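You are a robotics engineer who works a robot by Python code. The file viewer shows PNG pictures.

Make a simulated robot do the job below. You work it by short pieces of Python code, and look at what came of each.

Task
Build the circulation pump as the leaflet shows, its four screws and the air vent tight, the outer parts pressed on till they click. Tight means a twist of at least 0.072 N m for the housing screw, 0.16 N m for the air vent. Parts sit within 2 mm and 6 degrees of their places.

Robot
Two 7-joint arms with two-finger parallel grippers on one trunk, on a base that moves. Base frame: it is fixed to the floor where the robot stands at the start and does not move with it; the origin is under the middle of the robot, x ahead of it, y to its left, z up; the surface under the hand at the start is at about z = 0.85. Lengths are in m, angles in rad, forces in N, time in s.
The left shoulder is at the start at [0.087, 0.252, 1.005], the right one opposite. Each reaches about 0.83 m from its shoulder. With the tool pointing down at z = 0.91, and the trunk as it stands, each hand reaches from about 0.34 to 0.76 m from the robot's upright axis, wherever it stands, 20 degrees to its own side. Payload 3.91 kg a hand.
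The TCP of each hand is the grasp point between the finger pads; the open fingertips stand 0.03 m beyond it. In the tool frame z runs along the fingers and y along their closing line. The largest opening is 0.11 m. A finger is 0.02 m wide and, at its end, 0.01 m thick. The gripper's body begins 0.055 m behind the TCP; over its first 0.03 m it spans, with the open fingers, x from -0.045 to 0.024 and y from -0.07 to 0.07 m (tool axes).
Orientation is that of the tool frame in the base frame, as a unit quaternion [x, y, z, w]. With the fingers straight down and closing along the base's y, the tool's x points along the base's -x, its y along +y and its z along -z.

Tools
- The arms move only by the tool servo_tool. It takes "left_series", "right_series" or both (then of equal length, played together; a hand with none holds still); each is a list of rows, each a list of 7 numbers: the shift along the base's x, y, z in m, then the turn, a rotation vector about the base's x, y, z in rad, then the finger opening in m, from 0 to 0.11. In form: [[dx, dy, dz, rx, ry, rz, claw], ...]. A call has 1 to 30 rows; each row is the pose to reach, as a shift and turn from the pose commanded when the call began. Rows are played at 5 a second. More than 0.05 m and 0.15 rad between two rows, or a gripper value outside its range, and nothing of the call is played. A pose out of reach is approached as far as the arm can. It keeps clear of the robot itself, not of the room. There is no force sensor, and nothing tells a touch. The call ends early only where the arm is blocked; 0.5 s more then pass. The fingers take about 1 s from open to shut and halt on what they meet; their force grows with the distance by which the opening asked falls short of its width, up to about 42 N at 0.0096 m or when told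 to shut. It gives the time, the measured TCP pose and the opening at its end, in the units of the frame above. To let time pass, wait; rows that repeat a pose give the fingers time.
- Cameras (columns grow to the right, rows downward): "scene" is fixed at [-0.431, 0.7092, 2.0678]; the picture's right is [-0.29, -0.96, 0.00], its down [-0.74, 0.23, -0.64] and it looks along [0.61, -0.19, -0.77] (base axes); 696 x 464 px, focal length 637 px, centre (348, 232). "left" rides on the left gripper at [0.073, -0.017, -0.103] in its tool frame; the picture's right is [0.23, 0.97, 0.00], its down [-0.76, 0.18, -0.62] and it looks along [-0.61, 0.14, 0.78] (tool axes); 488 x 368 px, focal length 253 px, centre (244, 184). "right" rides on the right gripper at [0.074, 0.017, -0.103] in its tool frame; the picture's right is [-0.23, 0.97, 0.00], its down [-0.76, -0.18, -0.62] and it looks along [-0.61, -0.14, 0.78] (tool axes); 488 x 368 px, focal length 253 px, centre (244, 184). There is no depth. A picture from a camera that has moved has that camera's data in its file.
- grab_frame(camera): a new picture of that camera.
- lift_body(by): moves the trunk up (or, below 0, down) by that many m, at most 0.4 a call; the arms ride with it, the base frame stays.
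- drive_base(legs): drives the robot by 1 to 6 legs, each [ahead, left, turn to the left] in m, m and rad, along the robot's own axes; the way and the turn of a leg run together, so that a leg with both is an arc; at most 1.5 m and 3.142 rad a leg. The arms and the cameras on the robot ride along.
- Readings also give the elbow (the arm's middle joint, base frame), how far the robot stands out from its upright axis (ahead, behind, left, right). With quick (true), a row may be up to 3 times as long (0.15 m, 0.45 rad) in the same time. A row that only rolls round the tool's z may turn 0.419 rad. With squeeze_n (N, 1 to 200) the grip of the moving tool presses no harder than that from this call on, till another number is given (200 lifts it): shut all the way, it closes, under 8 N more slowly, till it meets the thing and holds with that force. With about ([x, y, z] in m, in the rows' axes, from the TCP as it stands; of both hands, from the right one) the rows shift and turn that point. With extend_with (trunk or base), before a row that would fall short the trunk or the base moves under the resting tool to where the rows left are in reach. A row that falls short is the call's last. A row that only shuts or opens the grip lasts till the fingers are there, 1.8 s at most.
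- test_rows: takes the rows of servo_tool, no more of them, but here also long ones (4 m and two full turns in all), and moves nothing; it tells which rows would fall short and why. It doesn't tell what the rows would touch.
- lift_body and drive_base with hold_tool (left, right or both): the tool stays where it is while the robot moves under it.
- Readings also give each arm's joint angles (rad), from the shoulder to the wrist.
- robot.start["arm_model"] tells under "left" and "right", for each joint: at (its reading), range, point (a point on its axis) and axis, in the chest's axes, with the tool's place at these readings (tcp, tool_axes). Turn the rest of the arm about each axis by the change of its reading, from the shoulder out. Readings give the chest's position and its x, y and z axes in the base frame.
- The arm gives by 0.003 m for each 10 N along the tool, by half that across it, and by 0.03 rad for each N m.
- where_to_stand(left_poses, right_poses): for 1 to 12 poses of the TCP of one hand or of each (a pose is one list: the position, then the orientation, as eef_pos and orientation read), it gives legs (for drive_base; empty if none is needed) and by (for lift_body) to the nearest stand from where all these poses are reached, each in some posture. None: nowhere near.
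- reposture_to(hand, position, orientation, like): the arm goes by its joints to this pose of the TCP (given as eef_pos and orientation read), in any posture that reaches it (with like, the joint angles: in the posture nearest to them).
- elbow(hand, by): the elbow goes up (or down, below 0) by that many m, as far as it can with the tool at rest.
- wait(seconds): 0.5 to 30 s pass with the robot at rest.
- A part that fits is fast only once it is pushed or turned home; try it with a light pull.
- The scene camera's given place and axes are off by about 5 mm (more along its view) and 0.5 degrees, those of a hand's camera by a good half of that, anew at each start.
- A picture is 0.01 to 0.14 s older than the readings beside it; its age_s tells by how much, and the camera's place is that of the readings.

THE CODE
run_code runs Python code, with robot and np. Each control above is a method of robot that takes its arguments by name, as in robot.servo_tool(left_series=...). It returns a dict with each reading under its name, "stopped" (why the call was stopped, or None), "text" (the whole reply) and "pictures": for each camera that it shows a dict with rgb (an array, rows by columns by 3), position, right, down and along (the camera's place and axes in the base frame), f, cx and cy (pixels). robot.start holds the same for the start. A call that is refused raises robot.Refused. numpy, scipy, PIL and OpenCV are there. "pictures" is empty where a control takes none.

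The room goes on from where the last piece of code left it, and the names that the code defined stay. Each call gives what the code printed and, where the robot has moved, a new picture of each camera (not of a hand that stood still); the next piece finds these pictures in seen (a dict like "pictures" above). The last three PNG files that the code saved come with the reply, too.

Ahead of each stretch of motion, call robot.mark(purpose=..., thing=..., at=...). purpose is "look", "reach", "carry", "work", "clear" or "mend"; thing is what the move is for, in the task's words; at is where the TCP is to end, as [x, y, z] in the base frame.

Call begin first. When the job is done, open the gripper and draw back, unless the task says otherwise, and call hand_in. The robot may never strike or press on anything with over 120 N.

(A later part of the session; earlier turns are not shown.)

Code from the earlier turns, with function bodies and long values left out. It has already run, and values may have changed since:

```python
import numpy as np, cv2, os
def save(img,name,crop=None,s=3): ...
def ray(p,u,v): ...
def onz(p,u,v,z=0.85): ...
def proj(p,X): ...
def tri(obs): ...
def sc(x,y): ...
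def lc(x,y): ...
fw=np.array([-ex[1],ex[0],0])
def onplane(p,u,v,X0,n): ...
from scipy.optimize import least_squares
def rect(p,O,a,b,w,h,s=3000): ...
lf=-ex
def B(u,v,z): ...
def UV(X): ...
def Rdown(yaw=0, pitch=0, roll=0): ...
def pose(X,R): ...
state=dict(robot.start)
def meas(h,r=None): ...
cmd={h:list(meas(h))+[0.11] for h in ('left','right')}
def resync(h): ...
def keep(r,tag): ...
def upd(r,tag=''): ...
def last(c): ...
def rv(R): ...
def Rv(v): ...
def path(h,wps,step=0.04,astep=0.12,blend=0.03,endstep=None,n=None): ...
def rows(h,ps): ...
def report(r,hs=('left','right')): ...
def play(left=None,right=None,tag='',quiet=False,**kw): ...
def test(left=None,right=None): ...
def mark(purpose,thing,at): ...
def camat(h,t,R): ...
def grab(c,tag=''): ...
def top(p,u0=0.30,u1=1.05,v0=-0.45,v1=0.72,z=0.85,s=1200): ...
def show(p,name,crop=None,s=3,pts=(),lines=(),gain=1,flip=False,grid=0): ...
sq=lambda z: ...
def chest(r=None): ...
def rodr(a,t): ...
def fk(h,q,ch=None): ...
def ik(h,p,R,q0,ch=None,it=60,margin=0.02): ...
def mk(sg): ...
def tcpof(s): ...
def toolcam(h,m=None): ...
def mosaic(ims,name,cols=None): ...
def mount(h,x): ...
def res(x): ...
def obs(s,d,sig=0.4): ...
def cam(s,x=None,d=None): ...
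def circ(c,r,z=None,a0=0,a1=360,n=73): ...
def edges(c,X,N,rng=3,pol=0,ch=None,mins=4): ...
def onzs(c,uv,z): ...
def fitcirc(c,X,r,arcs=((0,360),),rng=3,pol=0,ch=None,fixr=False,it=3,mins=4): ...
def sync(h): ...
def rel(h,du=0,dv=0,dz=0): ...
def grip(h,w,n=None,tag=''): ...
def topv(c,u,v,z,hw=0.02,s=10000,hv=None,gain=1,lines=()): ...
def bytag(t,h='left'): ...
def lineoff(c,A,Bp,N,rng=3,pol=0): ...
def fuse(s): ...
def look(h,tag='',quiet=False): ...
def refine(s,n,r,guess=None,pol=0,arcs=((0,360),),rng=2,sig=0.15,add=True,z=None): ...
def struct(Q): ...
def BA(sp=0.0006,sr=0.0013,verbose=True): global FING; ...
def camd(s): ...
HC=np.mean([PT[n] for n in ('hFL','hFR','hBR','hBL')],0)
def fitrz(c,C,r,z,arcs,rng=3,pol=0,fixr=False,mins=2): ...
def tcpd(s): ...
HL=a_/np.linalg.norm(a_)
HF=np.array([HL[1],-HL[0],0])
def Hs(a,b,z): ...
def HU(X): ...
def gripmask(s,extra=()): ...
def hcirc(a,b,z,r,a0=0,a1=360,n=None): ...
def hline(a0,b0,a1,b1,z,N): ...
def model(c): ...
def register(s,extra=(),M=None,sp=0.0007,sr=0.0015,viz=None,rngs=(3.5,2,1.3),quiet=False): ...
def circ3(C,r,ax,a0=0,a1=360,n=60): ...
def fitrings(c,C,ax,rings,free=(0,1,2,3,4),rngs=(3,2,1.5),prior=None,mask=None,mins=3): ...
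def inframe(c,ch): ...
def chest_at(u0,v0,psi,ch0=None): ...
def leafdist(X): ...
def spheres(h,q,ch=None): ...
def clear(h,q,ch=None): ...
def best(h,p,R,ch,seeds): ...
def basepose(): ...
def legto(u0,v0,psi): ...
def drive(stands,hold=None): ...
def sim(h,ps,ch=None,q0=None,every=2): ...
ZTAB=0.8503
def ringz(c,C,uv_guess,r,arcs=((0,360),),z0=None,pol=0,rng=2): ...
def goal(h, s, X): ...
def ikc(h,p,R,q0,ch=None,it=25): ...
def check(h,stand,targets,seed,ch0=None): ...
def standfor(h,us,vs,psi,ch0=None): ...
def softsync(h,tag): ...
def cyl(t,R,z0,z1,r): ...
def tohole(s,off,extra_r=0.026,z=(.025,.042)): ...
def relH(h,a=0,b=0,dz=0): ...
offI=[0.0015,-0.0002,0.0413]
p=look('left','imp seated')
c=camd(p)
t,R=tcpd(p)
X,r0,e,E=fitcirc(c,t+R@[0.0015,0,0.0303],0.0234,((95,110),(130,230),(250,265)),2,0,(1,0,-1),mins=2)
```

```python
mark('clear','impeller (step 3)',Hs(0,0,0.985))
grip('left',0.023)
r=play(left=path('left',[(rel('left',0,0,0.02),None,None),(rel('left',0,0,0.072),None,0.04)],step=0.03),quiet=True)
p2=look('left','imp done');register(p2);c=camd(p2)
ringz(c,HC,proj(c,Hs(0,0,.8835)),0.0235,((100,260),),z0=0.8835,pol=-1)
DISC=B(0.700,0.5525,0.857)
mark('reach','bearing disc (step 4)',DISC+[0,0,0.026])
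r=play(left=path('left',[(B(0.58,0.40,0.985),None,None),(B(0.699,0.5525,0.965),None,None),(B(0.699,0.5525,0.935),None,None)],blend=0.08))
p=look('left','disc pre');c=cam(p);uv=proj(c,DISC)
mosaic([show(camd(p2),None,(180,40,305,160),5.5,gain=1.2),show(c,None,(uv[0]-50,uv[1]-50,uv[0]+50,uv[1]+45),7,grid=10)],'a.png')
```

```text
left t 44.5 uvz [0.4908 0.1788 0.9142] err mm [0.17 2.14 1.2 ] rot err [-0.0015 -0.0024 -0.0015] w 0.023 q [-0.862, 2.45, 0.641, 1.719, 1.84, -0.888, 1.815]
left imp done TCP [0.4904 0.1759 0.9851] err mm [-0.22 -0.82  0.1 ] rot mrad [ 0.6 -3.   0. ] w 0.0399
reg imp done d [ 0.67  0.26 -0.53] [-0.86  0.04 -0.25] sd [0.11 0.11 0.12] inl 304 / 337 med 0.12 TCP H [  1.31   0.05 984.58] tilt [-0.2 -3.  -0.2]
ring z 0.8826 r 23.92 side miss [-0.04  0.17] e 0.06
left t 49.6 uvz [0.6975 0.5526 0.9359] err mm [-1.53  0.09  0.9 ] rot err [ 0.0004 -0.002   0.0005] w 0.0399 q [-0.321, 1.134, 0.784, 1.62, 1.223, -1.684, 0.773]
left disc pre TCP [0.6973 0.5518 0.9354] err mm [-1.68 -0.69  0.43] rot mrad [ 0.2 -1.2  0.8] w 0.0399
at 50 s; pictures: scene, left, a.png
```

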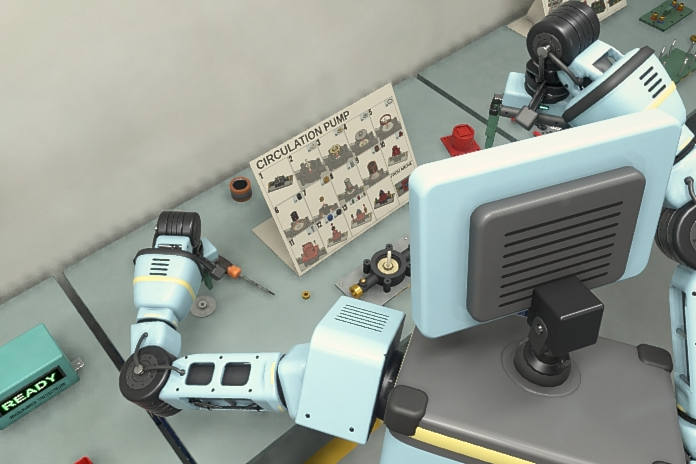

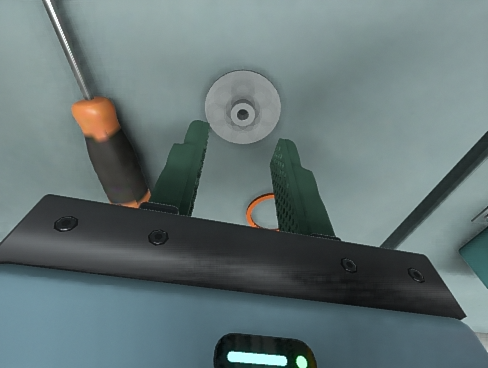

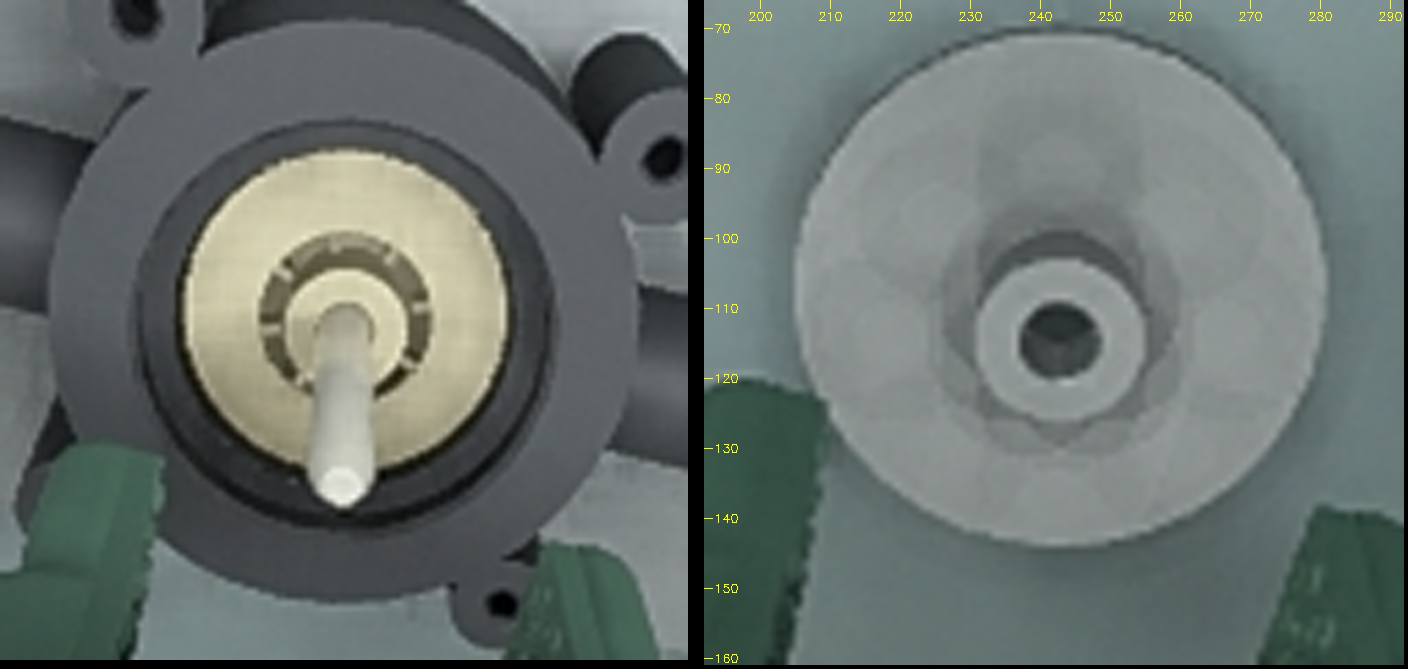

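```python
for z in (0.8523,0.853):
    X,r0,e,E=fitcirc(c,onz(c,243,108,z),0.029,((-50,80),(100,135),(225,270)),2,0,(1,-1,0),mins=1.5);print(z,UV(X),r0,e,len(E))
    ringz(c,X,(242.8,114.6),0.009,((100,260),),pol=-1,z0=0.86);ringz(c,X,(242.8,114.6),0.0042,pol=1,z0=0.86)
    ringz(c,X,(242.8,111),0.009,((140,220),),pol=1,z0=0.853)
print(UV(state['left_elbow']))
```

```text
0.8523 [0.698  0.5526 0.8523] 0.029050381913051804 0.20883124592515137 41
ring z 0.8601 r 8.93 side miss [-0.    0.01] e 0.04
ring z 0.8601 r 4.26 side miss [ 0.01 -0.05] e 0.07
ring z 0.85 r 8.15 side miss [-0.03  0.12] e 0.03
0.853 [0.6977 0.5526 0.853 ] 0.028941280159521764 0.20470997242693842 41
ring z 0.8608 r 8.9 side miss [-0.    0.01] e 0.04
ring z 0.8608 r 4.25 side miss [ 0.01 -0.05] e 0.07
ring z 0.8507 r 8.12 side miss [-0.03  0.12] e 0.03
[0.4591 0.7492 1.1005]
at 50 s; pictures: none, as the robot has not moved
```

```python
DISC=B(0.698,0.5526,0.8523)
g=goal('left',p,DISC+[0,0,0.03-0.0003]);mark('reach','bearing disc (step 4)',g)
r=play(left=path('left',[(g+[0,0,0.02],None,0.028),(g,None,None)],step=0.02,endstep=0.004),quiet=True)
grip('left',0.0,18)
p=look('left','disc gripped');c=cam(p);t,R=tcpd(p)
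X,r0,e,E=fitcirc(c,t+R@[0,0,0.0303],0.029,((-8,12),(70,290)),3,0,(1,-1,0),mins=1.2);print(r0,e,len(E),R.T@(X-t),UV(X))
X2,_=ringz(c,X,proj(c,X+[0,0,.008]),0.0042,pol=1,z0=X[2]+.008)
uv=proj(c,X);show(c,'a.png',(uv[0]-60,uv[1]-55,uv[0]+60,uv[1]+50),8,grid=10,lines=[circ(X,r0)],gain=1.3)
```

```text
left t 52.4 uvz [0.6997 0.5541 0.8831] err mm [-0.    0.83  1.53] rot err [ 0.0004 -0.002   0.0005] w 0.017 q [-0.281, 1.114, 0.632, 1.552, 1.196, -1.553, 0.75]
left disc gripped TCP [0.6999 0.5538 0.883 ] err mm [0.19 0.51 1.47] rot mrad [ 0.5 -1.4  0.3] w 0.017
0.02897536178396654 0.18770119814588876 48 [ 0.0021 -0.      0.0303] [0.6978 0.5538 0.8527]
ring z 0.8611 r 4.23 side miss [ 0. -0.] e 0.08
at 52 s; pictures: scene, left, a.png
```

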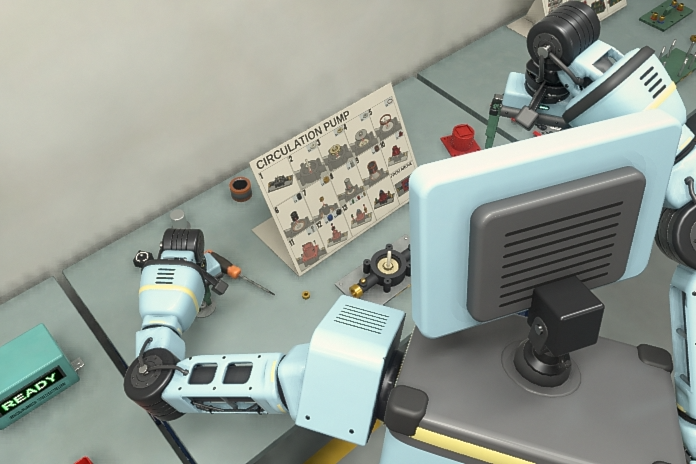

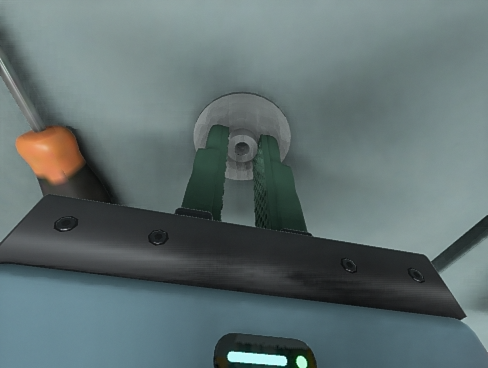

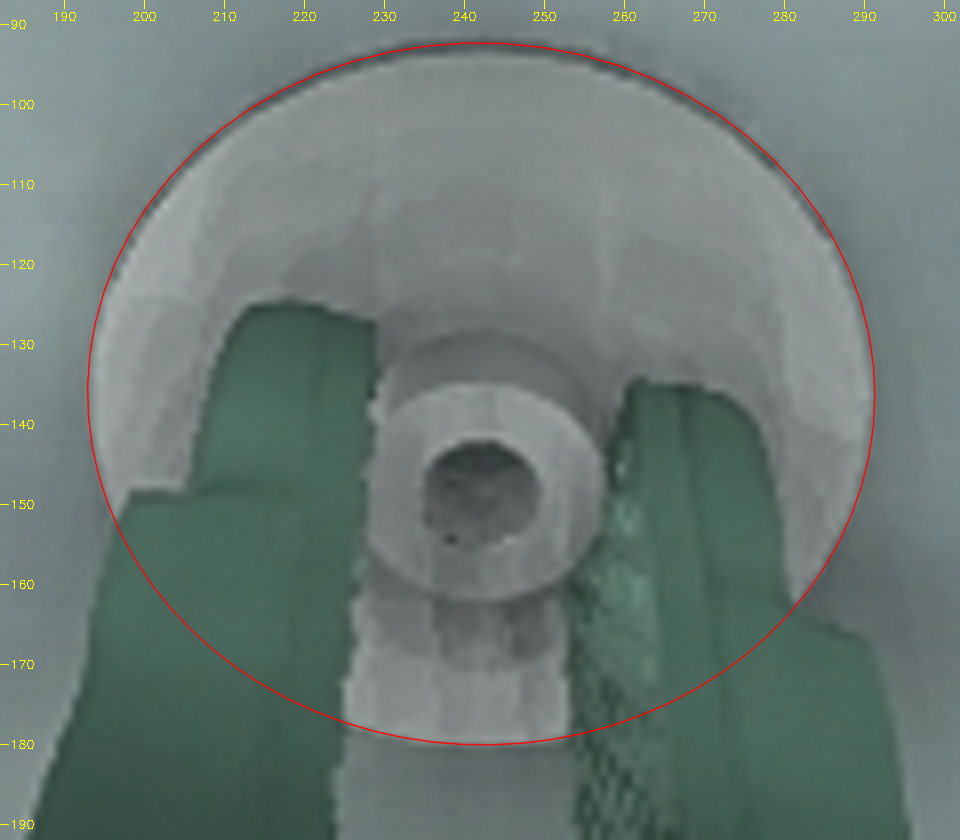

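```python
mark('carry','bearing disc (step 4)',Hs(0,0,0.919))
ps=path('left',[(rel('left',0,0,0.06),None,None),(B(0.58,0.38,0.99),None,None),(Hs(0.001,0,1.005),None,None),(Hs(0.001,0,0.973),None,None)],blend=0.05,endstep=0.005)
test(left=ps)
r=play(left=ps)
p=look('left','disc over');t,R=register(p,extra=[cyl(p['_t'],p['_R'],.025,.034,.032)]);c=camd(p)
for zt in (0.0298,0.0304):
    C1,a1,L_=fitrings(c,t+R@[0.0016,0,zt],-R[:,2],[(0,.0289,-8,12,0),(0,.0289,80,105,0),(0,.0289,255,275,0),(-.002,.0289,130,230,-1)],free=(0,1));print('tool',R.T@(C1-t))
show(c,'a.png',(180,80,305,190),8,lines=L_,gain=1.3)
```

```text
every row is in reach
left t 56.3 uvz [0.4907 0.1774 0.974 ] err mm [-0.05  1.35  1.  ] rot err [ 0.0004 -0.002   0.0005] w 0.0162 q [-0.752, 2.402, 0.698, 1.761, 1.883, -1.025, 1.801]
left disc over TCP [0.4904 0.1761 0.974 ] err mm [-0.35 -0.03  0.95] rot mrad [-0.  -0.9  0.2] w 0.0162
reg disc over d [-0.    0.2  -0.42] [-0.42  0.65  0.38] sd [0.1  0.1  0.12] inl 264 / 289 med 0.13 TCP H [  0.65   0.17 973.53] tilt [-0.4 -0.2  0.6]
fit H [ -0.23   0.36 943.73] tilt deg [-0.  0.] res [(2, -0.57, 0.77), (5, -0.48, 0.86), (6, -0.0, 0.11), (16, 0.01, 0.07)]
tool [0.0009 0.0002 0.0298]
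fit H [ -0.01   0.31 943.13] tilt deg [-0.  0.] res [(4, -0.44, 0.44), (6, -0.01, 0.1), (16, -0.0, 0.08)]
tool [0.0007 0.0002 0.0304]
at 56 s; pictures: scene, left, a.png
```

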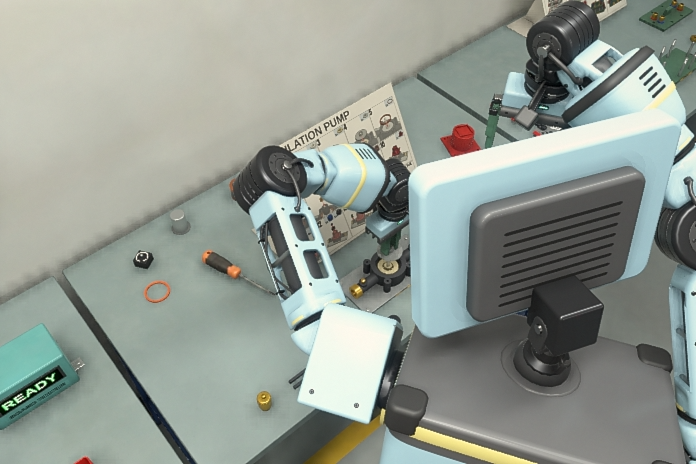

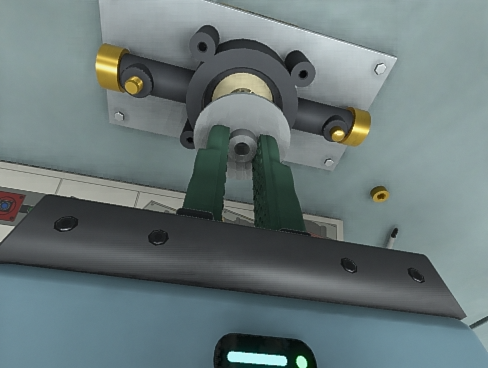

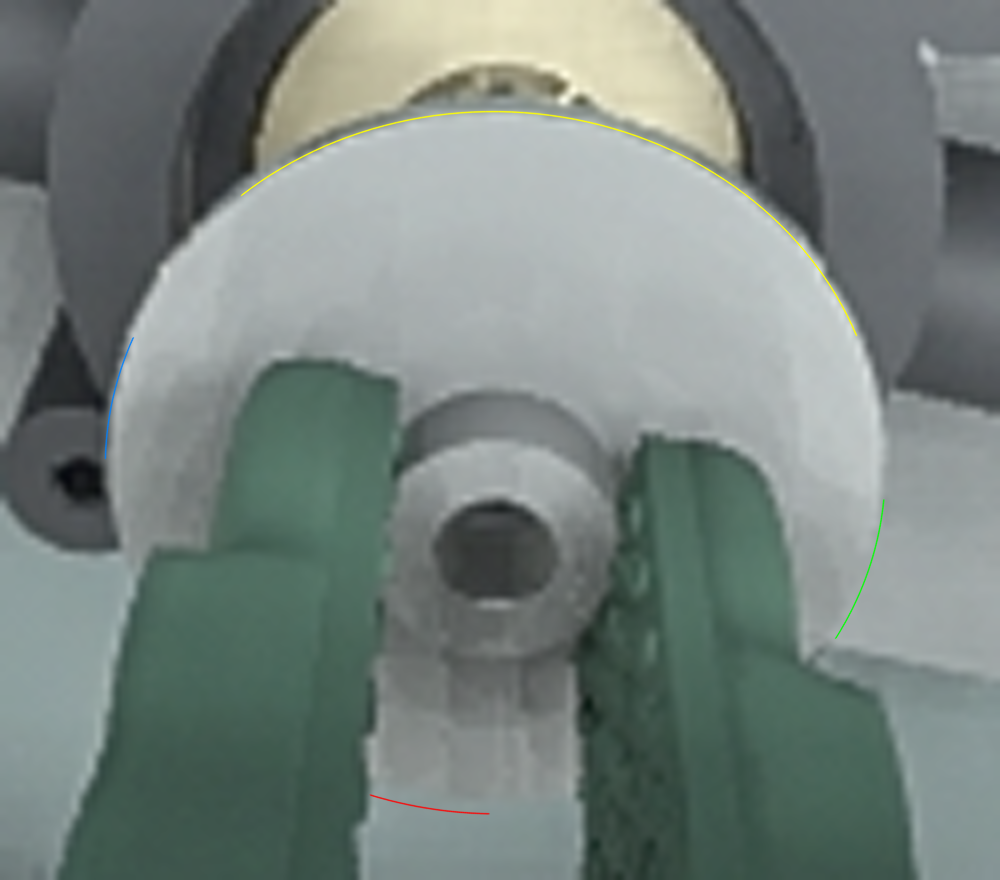

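```python
offD=[0.0017,0,0.0323]
r=play(left=path('left',[(relH('left',0.0006,-0.0002,-0.004),None,None),(relH('left',0.0006,-0.0002,-0.017),None,None)],step=0.004,endstep=0.004,blend=0.001),quiet=True)
p=look('left','disc on');e=tohole(p,offD,0.032,(.025,.034));c=camd(p)
show(c,'a.png',(180,80,305,190),6,gain=1.3)
```

```text
left disc on TCP [0.4906 0.1764 0.9572] err mm [-0.72  0.55  1.2 ] rot mrad [1.  3.3 0.6] w 0.0161
reg disc on d [ 0.67 -0.7  -0.99] [-1.49  0.15 -0.25] sd [0.09 0.08 0.11] inl 260 / 290 med 0.16 TCP H [  1.55  -0.36 956.21] tilt [-0.5  3.4  0.3]
part H [ -0.26  -0.4  923.92] cmd H [  1.6  -0.2 956. ]
at 58 s; pictures: scene, left, a.png
```

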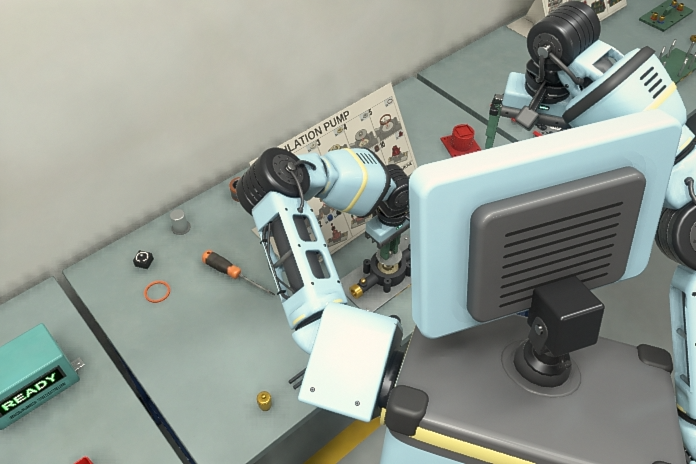

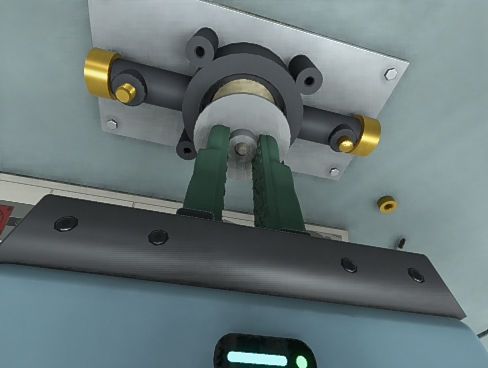

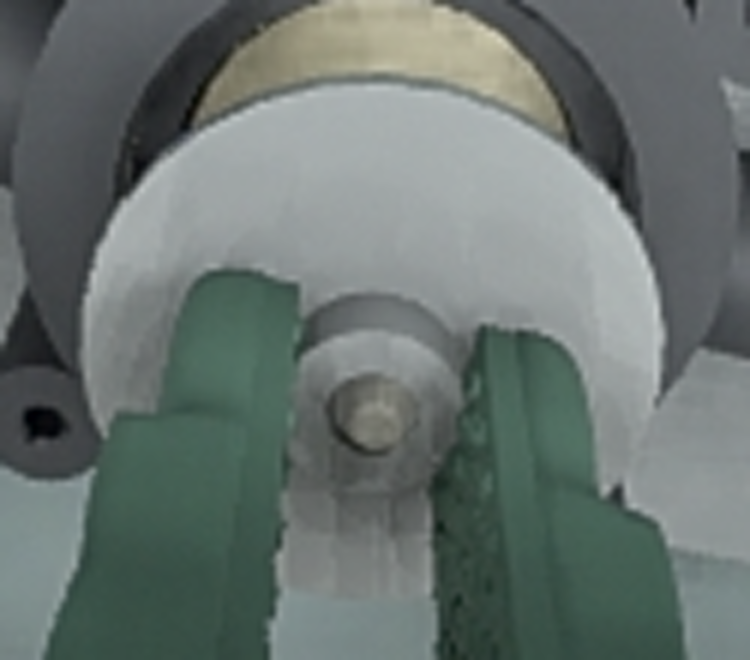

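```python
r=play(left=path('left',[(relH('left',-0.0002,0.0003,-0.038),None,None)],step=0.012,endstep=0.003),quiet=True)
p=look('left','disc seated');e=tohole(p,offD,0.032,(.025,.034))
if e[2]<0.8895:
    mark('clear','bearing disc (step 4)',Hs(0,0,0.985))
    grip('left',0.024)
    r=play(left=path('left',[(rel('left',0,0,0.015),None,None),(rel('left',0,0,0.067),None,0.06)],step=0.03),quiet=True)
    p2=look('left','disc done');register(p2);c=camd(p2)
    ringz(c,HC,proj(c,Hs(0,0,.889)),0.0285,((70,290),),z0=0.889,pol=-1)
    ORI=B(0.8022,0.610,0.853)
    mark('reach','O-ring (step 5)',ORI+[0,0,0.028])
    r=play(left=path('left',[(B(0.58,0.40,0.985),None,None),(B(0.80,0.61,0.965),None,0.08),(B(0.80,0.61,0.935),None,None)],blend=0.08))
    p=look('left','oring pre');c=cam(p);uv=proj(c,ORI)
    mosaic([show(camd(p2),None,(180,40,305,160),5.5,gain=1.2),show(c,None,(uv[0]-50,uv[1]-50,uv[0]+50,uv[1]+45),7,grid=10)],'a.png')
```

```text
left disc seated TCP [0.4902 0.1767 0.9207] err mm [-0.93  0.49  2.72] rot mrad [-1.4  0.1  0.7] w 0.0161
reg disc seated d [ 0.93 -0.33 -0.07] [ 0.24 -0.1  -0.14] sd [0.06 0.06 0.09] inl 214 / 300 med 0.21 TCP H [  1.4    0.26 920.66] tilt [-1.1  0.   0.5]
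part H [ -0.3    0.21 888.36] cmd H [  1.4   0.1 918. ]
left t 59.6 uvz [0.4918 0.1783 0.9225] err mm [0.68 2.06 4.5 ] rot err [-0.0011 -0.0043 -0.0015] w 0.0242 q [-0.864, 2.433, 0.67, 1.719, 1.829, -0.918, 1.817]
left disc done TCP [0.491  0.1767 0.986 ] err mm [-0.19  0.46  0.98] rot mrad [-2.6 -2.2 -1.5] w 0.06
reg disc done d [ 0.36 -0.39 -0.95] [-0.65  0.27  0.39] sd [0.12 0.11 0.12] inl 332 / 368 med 0.14 TCP H [  1.57   0.17 985.02] tilt [-3.3 -1.9 -1.1]
ring z 0.8903 r 28.75 side miss [-0.02  0.09] e 0.07
left t 64.9 uvz [0.8008 0.6119 0.9337] err mm [ 0.8  1.9 -1.3] rot err [ 0.0024 -0.0015  0.0005] w 0.08 q [-0.222, 1.438, 0.44, 1.004, 1.525, -1.424, 0.403]
left oring pre TCP [0.8009 0.6115 0.9335] err mm [ 0.89  1.51 -1.53] rot mrad [ 1.3 -1.9 -1. ] w 0.08
at 65 s; pictures: scene, left, a.png
```

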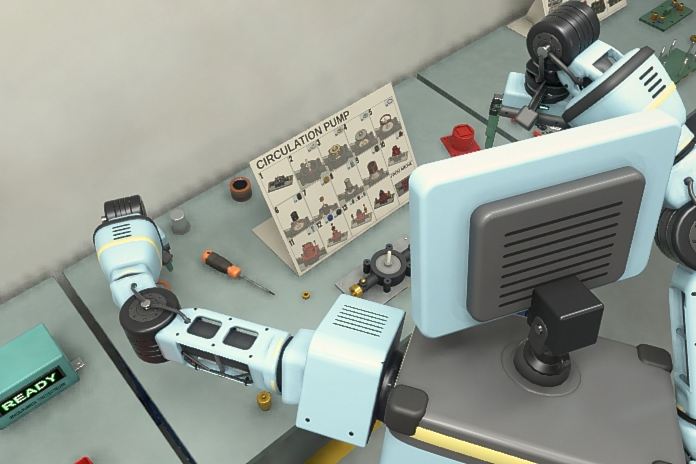

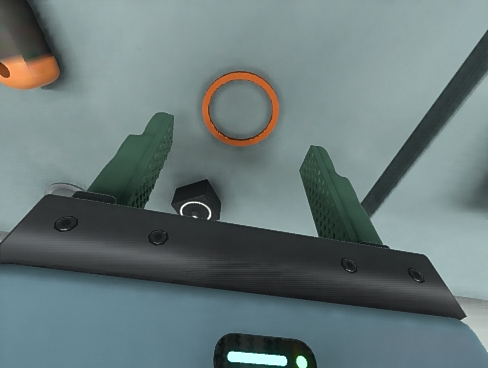

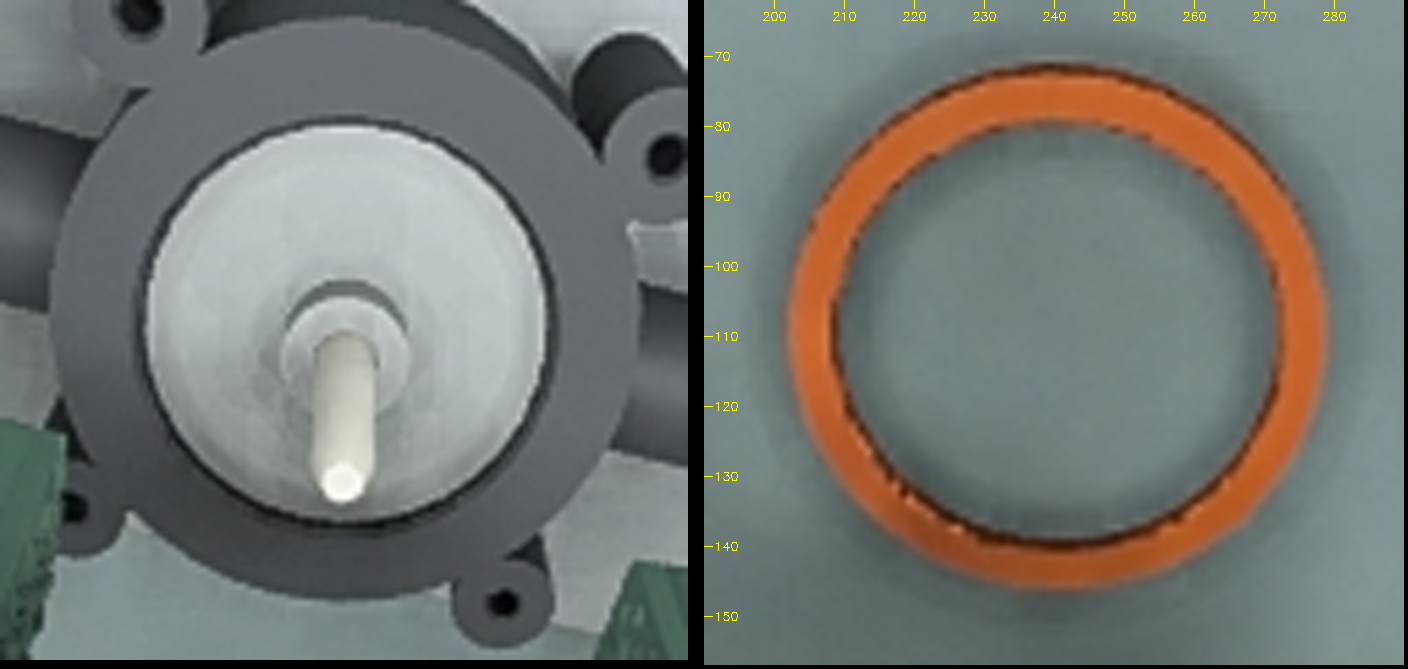

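```python
z=0.853
X,r0,e,E=fitcirc(c,onz(c,240.3,109.8,z),0.029,((0,360),),2,-1,(1,0,-1));print(UV(X),r0,e,len(E))
X2,r2,e,E=fitcirc(c,X,0.024,((0,360),),2,1,(1,0,-1));print(UV(X2),r2,e,len(E))
ringz(c,X,proj(c,X),r0,((150,210),),pol=1,z0=0.85)
Eb=edges(c,*circ3(np.r_[X[:2],ZTAB],r0,np.array([0,0,1.]),160,200,20),2,1,(0,0,1),1.5)
for zz in (0.849,0.850,0.851): print(zz,np.median(np.linalg.norm(onzs(c,Eb,zz)[:,:2]-X[:2],axis=1)))
show(c,'a.png',(215,62,270,90),20,grid=5,lines=[circ(X,r0),circ(X,r0,0.850)])
```

```text
[0.8023 0.6108 0.853 ] 0.02887791563665014 0.0878826341260009 72
[0.8019 0.6108 0.853 ] 0.023838169388745185 0.0711264445908133 72
ring z 0.8516 r 29.27 side miss [-0.01  0.05] e 0.04
0.849 0.02858080696484746
0.85 0.028823581427747203
0.851 0.029070417980026443
at 65 s; pictures: a.png
```

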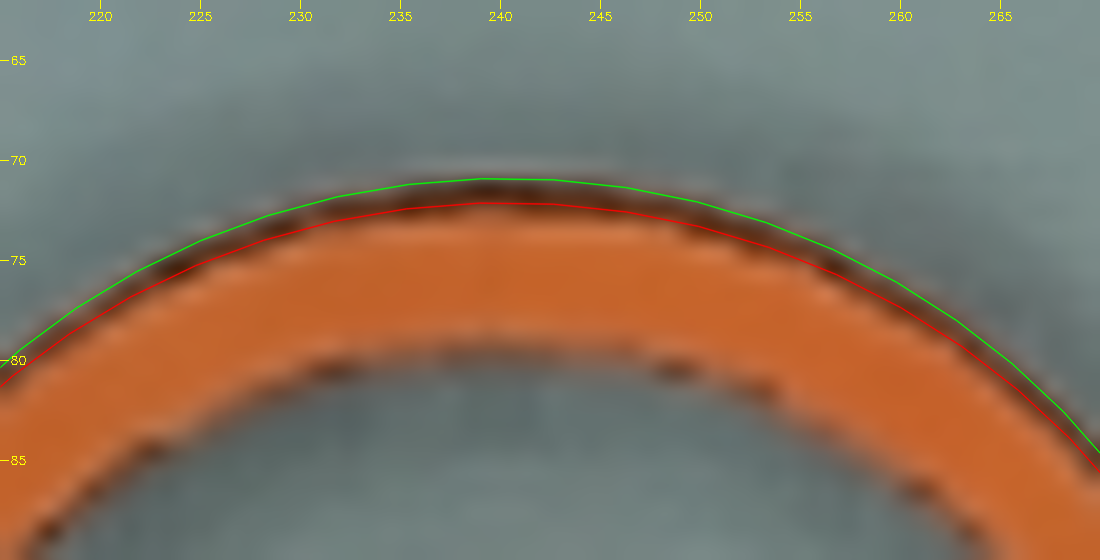

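```python
ORI=B(0.8023,0.6108,ZTAB)
g=goal('left',p,ORI+[0,0,0.03-0.0005]);mark('reach','O-ring (step 5)',g)
r=play(left=path('left',[(g+[0,0,0.02],None,0.067),(g,None,None)],step=0.02,endstep=0.004),quiet=True)
grip('left',0.0,10)
p=look('left','oring gripped');c=cam(p);t,R=tcpd(p)
X,r0,e,E=fitcirc(c,t+R@[0,0,0.027],0.0288,((-55,55),(115,245)),3,-1,(1,0,-1));print(r0,e,len(E),R.T@(X-t),UV(X))
uv=proj(c,X);show(c,'a.png',(uv[0]-70,uv[1]-55,uv[0]+70,uv[1]+50),7,grid=10,lines=[circ(X,r0)],gain=1.3)
```

```text
left t 67.5 uvz [0.8014 0.6096 0.882 ] err mm [0.03 0.36 0.67] rot err [0.0039 0.0008 0.0005] w 0.0567 q [0.22, 1.384, -0.07, 0.901, 1.52, -1.332, 0.365]
left oring gripped TCP [0.8015 0.6096 0.8808] err mm [ 0.09  0.31 -0.56] rot mrad [ 3.5 -0.4 -1. ] w 0.0567
0.028774666356798817 0.09222580846062617 48 [ 0.0008 -0.0001  0.027 ] [0.8007 0.6096 0.8538]
at 68 s; pictures: scene, left, a.png
```

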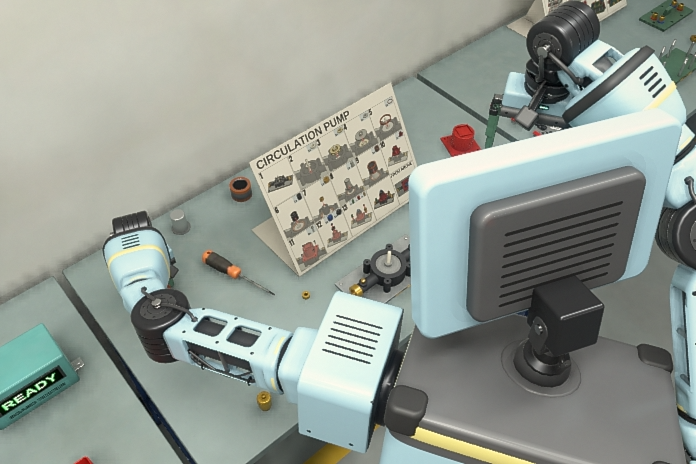

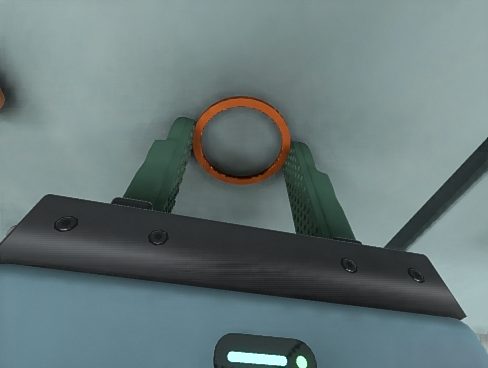

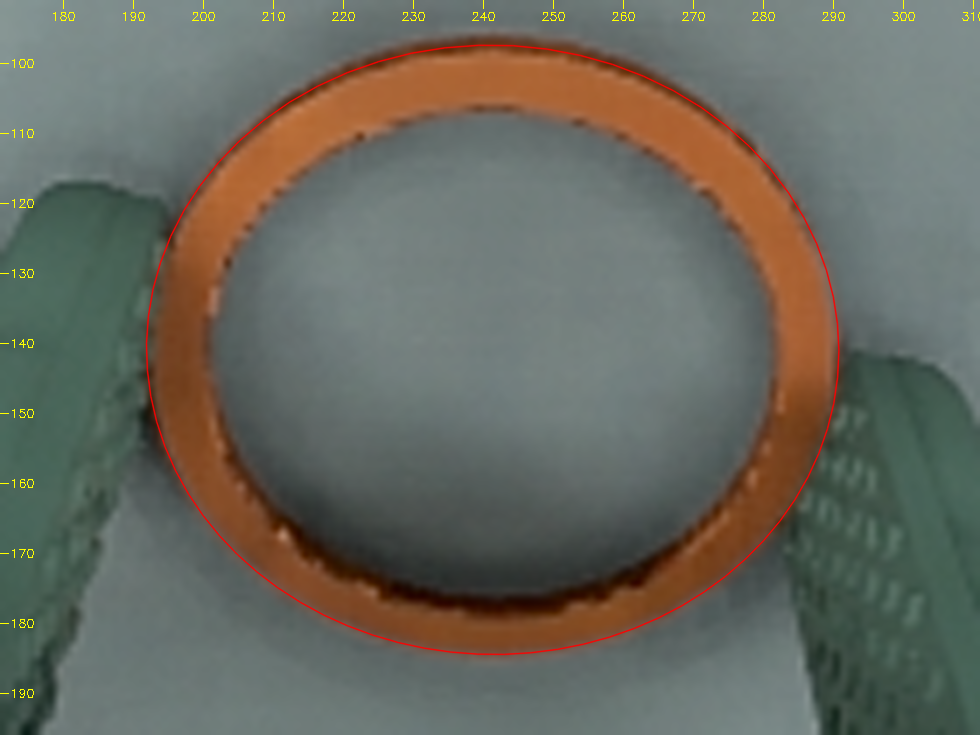

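```python
mark('carry','O-ring (step 5)',Hs(0,0,0.9235))
ps=path('left',[(rel('left',0,0,0.07),None,None),(B(0.59,0.42,0.99),None,None),(Hs(0.0005,0,0.995),None,None),(Hs(0.0005,0,0.929),None,None)],blend=0.025,endstep=0.005)
r=play(left=ps)
p=look('left','oring over');t,R=register(p,extra=[cyl(p['_t'],p['_R'],.025,.032,.031)]);c=camd(p)
X,r0,e,E=fitcirc(c,t+R@[0,0,0.027],0.0288,((-55,55),(115,245)),3,-1,(1,0,-1));print(r0,e,len(E),R.T@(X-t),HU(X)*1e3)
uv=proj(c,X);show(c,'a.png',(uv[0]-80,uv[1]-70,uv[0]+80,uv[1]+60),7,grid=10,lines=[circ(X,r0),circ(HC,.0304)],gain=1.3)
```

```text
left t 72.1 uvz [0.491  0.177  0.9281] err mm [ 0.79  0.86 -0.9 ] rot err [0.0039 0.0008 0.0005] w 0.0567 q [-0.836, 2.436, 0.663, 1.726, 1.848, -0.932, 1.81]
left oring over TCP [0.4906 0.1763 0.9279] err mm [ 0.37  0.16 -1.08] rot mrad [ 3.3  0.5 -1. ] w 0.0567
reg oring over d [ 0.71 -0.57 -0.14] [-1.06  0.13  0.8 ] sd [0.07 0.08 0.11] inl 182 / 231 med 0.2 TCP H [  1.58  -0.4  927.78] tilt [ 2.3  0.6 -0.2]
0.02881217794155792 0.10752441483986679 48 [ 0.0006 -0.0001  0.027 ] [  0.9321  -0.4088 900.7804]
at 72 s; pictures: scene, left, a.png
```

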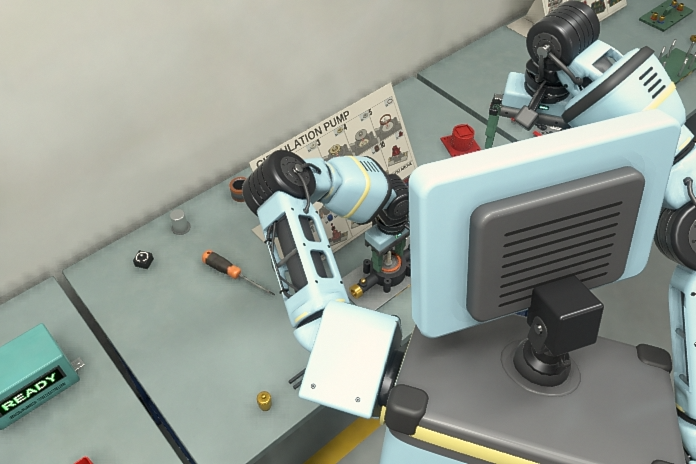

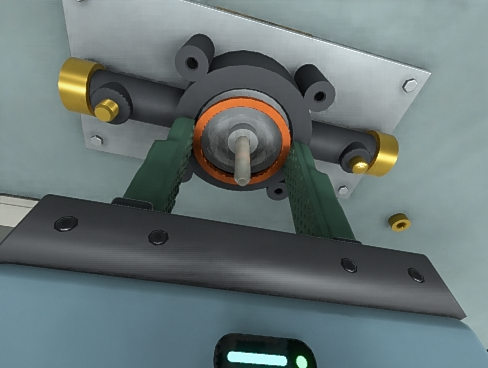

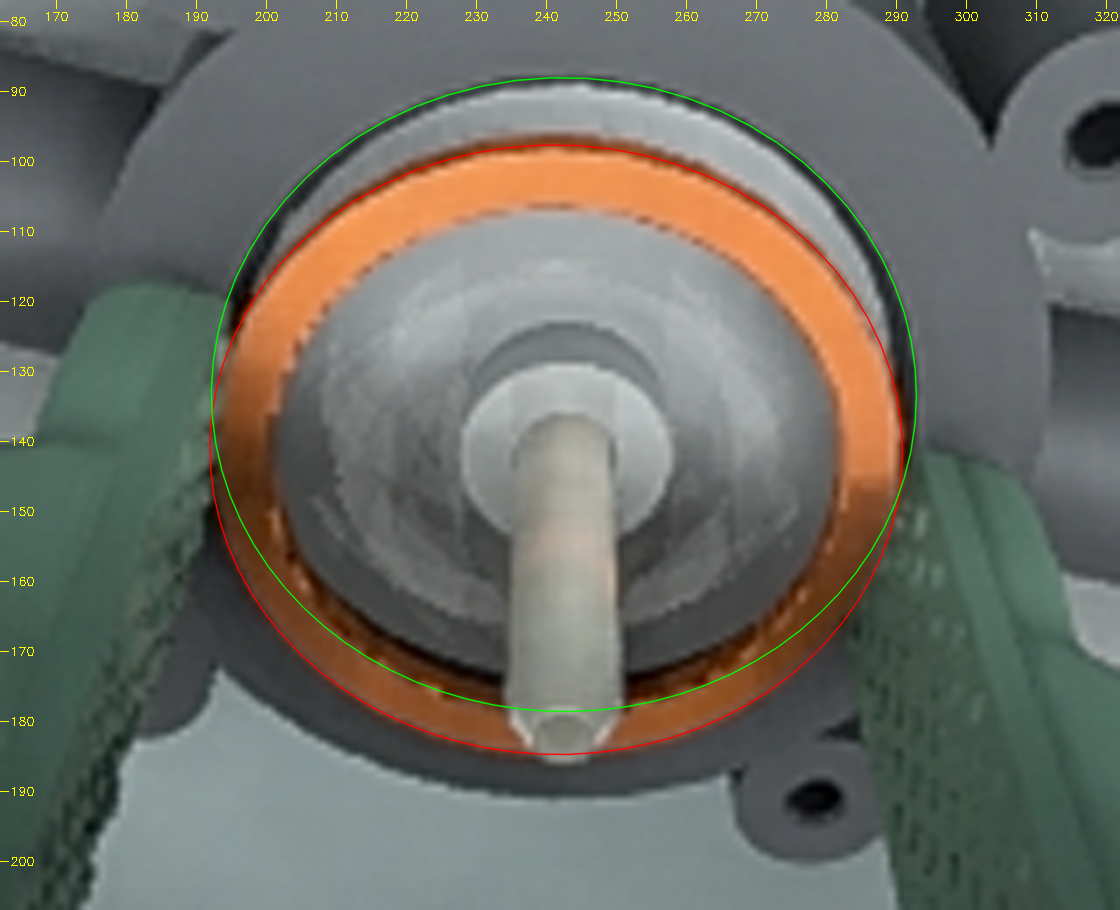

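```python
r=play(left=path('left',[(relH('left',-0.0012,0.0004,-0.0047),None,None)],n=3),quiet=True)
p=look('left','oring low');t,R=register(p,extra=[cyl(p['_t'],p['_R'],.025,.032,.031)]);e=HU(t+R@[0.0005,-0.0001,0.03]);print(e*1e3)
if np.hypot(e[0],e[1])<0.0009:
    mark('clear','O-ring (step 5)',Hs(0,0,0.985))
    grip('left',0.064)
    r=play(left=path('left',[(rel('left',0,0,0.06),None,None)],step=0.03),quiet=True)
    p2=look('left','oring done');register(p2);c=camd(p2)
    C1,a1,L_=fitrings(c,Hs(0,0,.8935),np.array([0,0,1.]),[(0,.0286,0,354,-1)],free=(0,1,2,3,4))
    show(c,'a.png',(180,40,305,160),8,gain=1.2,lines=L_)
```

```text
left oring low TCP [0.4895 0.177  0.9248] err mm [0.46 0.51 0.52] rot mrad [ 2.  -1.9  0. ] w 0.0565
reg oring low d [ 0.03 -0.41 -0.34] [0.07 0.7  1.21] sd [0.06 0.08 0.1 ] inl 189 / 263 med 0.18 TCP H [ -0.21   0.51 924.49] tilt [ 2.1 -1.2  1.3]
[ -0.6766   0.4626 894.4875]
left t 73.7 uvz [0.4891 0.1774 0.9253] err mm [0.08 0.86 1.  ] rot err [ 0.0004 -0.002  -0.0015] w 0.0635 q [-0.841, 2.438, 0.66, 1.733, 1.84, -0.92, 1.824]
left oring done TCP [0.4893 0.1796 0.985 ] err mm [0.25 3.04 0.69] rot mrad [-0.3 -2.2  0.4] w 0.0639
reg oring done d [ 0.14 -1.37 -0.42] [-0.55  0.29 -0.48] sd [0.11 0.11 0.12] inl 335 / 369 med 0.13 TCP H [ -0.33   2.08 984.57] tilt [-0.8 -1.9 -0. ]
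fit H [ -0.88  -0.07 895.49] tilt deg [-0.1  0.1] res [(59, 0.0, 0.05)]
at 75 s; pictures: scene, left, a.png
```

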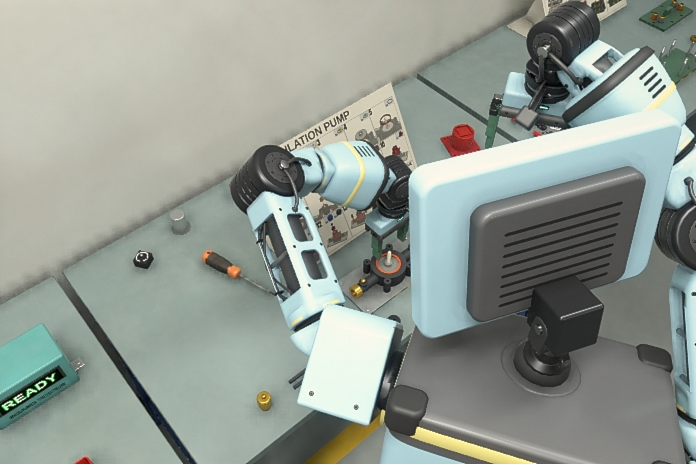

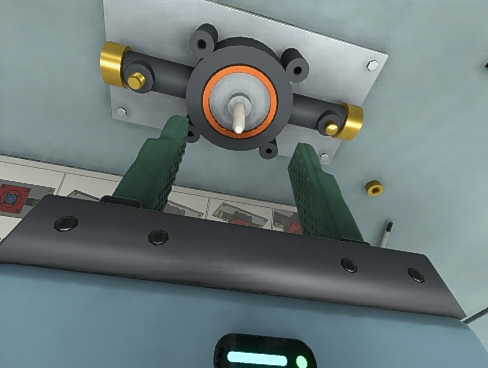

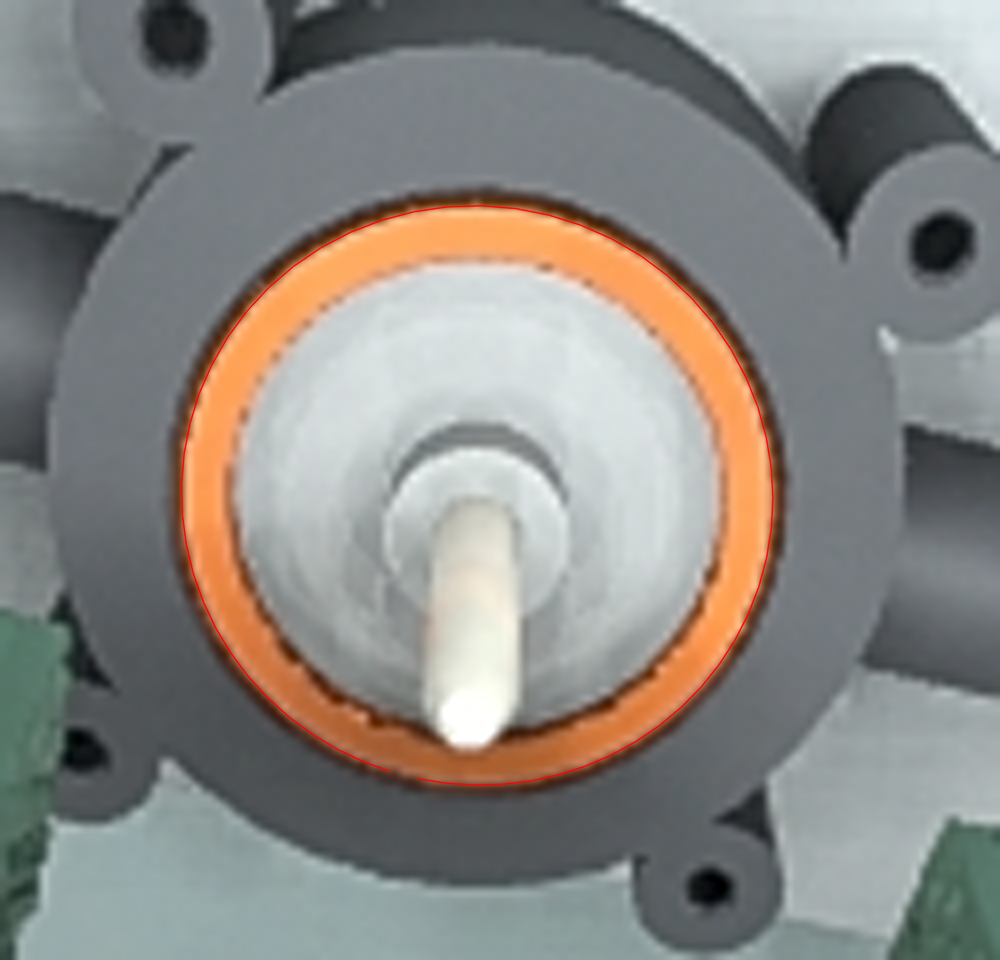

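```python
ROT=B(0.3765,0.267,0.88)
mark('reach','rotor (step 6)',ROT+[0,0,0.012])
ps=path('left',[(B(0.378,0.266,0.98),None,0.048),(B(0.3765,0.267,0.95),None,None)],blend=0.04)
test(left=ps)
r=play(left=ps,squeeze_n=200)
p=look('left','rotor pre');c=cam(p);uv=proj(c,ROT)
show(c,'a.png',(uv[0]-40,uv[1]-45,uv[0]+40,uv[1]+35),11,grid=10,gain=1.6)
```

```text
every row is in reach
left t 76.8 uvz [0.3763 0.2687 0.9497] err mm [-0.16  1.72 -0.3 ] rot err [0.0015 0.0024 0.0005] w 0.0478 q [-0.702, 2.347, 0.63, 2.276, 1.557, -0.939, 2.334]
left rotor pre TCP [0.3767 0.2677 0.9496] err mm [ 0.19  0.71 -0.4 ] rot mrad [2.8 1.8 1.4] w 0.0478
at 77 s; pictures: scene, left, a.png
```

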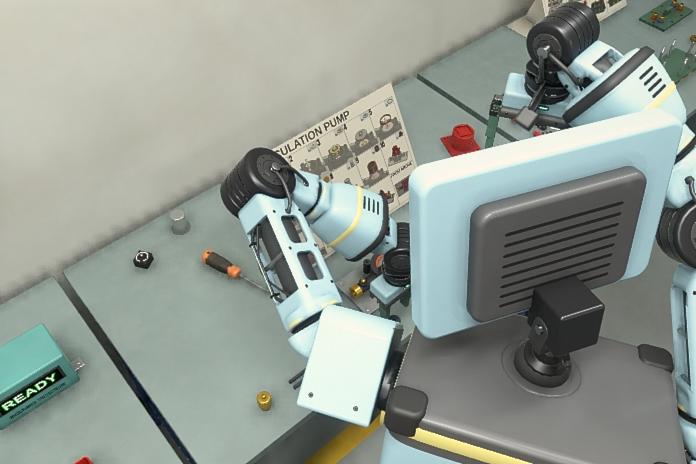

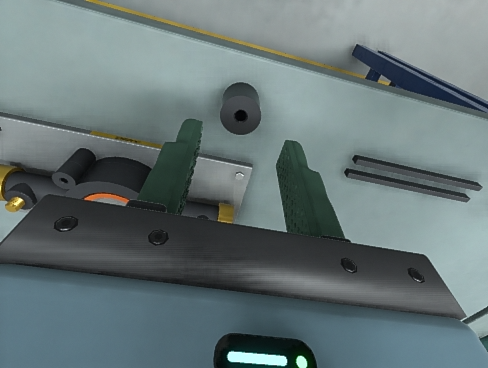

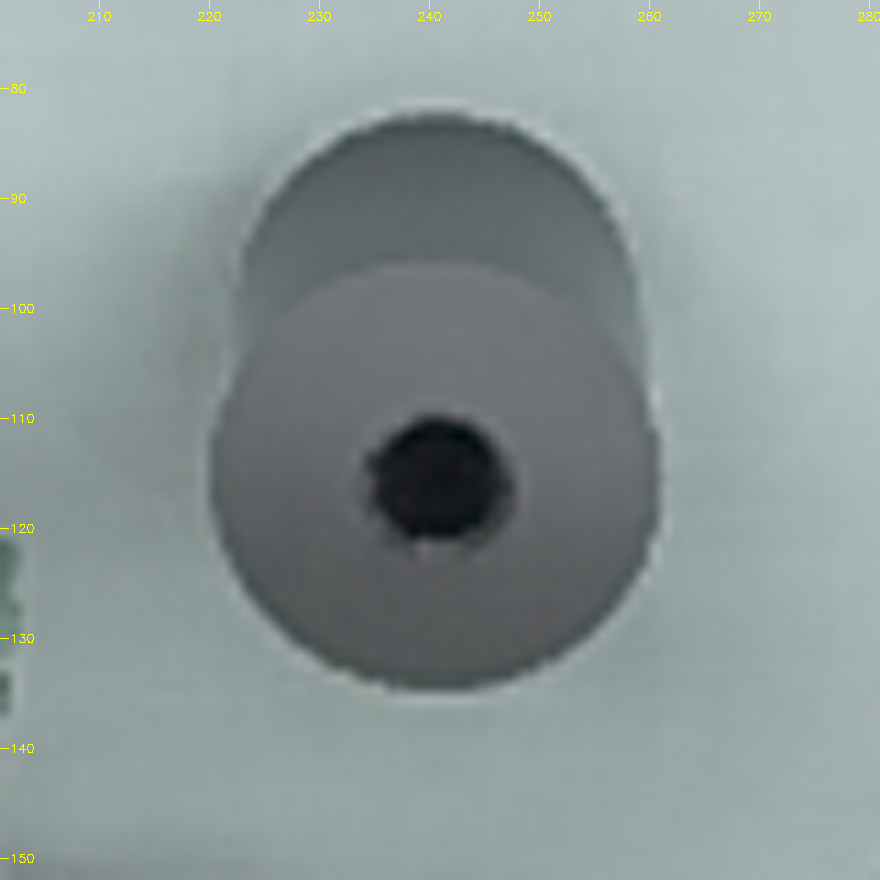

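```python
def fitstack(c,C,rings,par,free,rngs=(3,2,1.5),mask=None,ch=None,mins=2.5):
    """vertical stack of rings: (zname,rname,a0,a1,pol); par: dict of values; free: names incl. 'u','v'"""
    par=dict(par,u=C@fw,v=C@lf)
    az=np.degrees(np.arctan2((C-c['position'])@lf,(C-c['position'])@fw))
    for rng in rngs:
        data=[]
        for zn,rn,a0,a1,pol in rings:
            X0=B(par['u'],par['v'],par[zn]);X=circ(X0,par[rn],None,a0+az,a1+az,max(6,int(abs(a1-a0)/6)));E=edges(c,X,(X-X0)/par[rn],rng,pol,ch,mins)
            if mask is not None and len(E): E=E[mask[np.clip(E[:,1].astype(int),0,367),np.clip(E[:,0].astype(int),0,487)]==0]
            data.append(E)
        def f(y):
            q=dict(par,**dict(zip(free,y*1e-3)));X0=B(q['u'],q['v'],0)
            return np.concatenate([(np.linalg.norm(onzs(c,E,q[zn])[:,:2]-X0[:2],axis=1)-q[rn])*1e3 for (zn,rn,*_),E in zip(rings,data)])
        r_=least_squares(f,[par[k]*1e3 for k in free],loss='cauchy',f_scale=0.15);par.update(zip(free,r_.x*1e-3))
    k=np.cumsum([0]+[len(E) for E in data])
    print({n:round(float(v)*1e3,2) for n,v in par.items()},[(len(E),round(float(np.median(np.abs(r_.fun[i:j]))),2)) for E,i,j in zip(data,k,k[1:]) if j>i])
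    return par,[circ(B(par['u'],par['v'],par[zn]),par[rn],None,a0+az,a1+az) for zn,rn,a0,a1,_ in rings]
par,L_=fitstack(c,onz(c,240.6,116.2,0.88),[('z1','r',-90,90,0),('z1','r',140,220,0),('z0','r',110,250,1)],dict(z0=ZTAB,z1=0.88,r=0.0145),['u','v','r','z1'])
show(c,'a.png',(uv[0]-40,uv[1]-45,uv[0]+40,uv[1]+35),8,grid=10,gain=1.6,lines=L_)
```

```text
{'z0': 850.3, 'z1': 879.89, 'r': 14.8, 'u': 376.21, 'v': 266.87} [(30, 0.05), (12, 0.07), (23, 0.05)]
at 77 s; pictures: a.png
```

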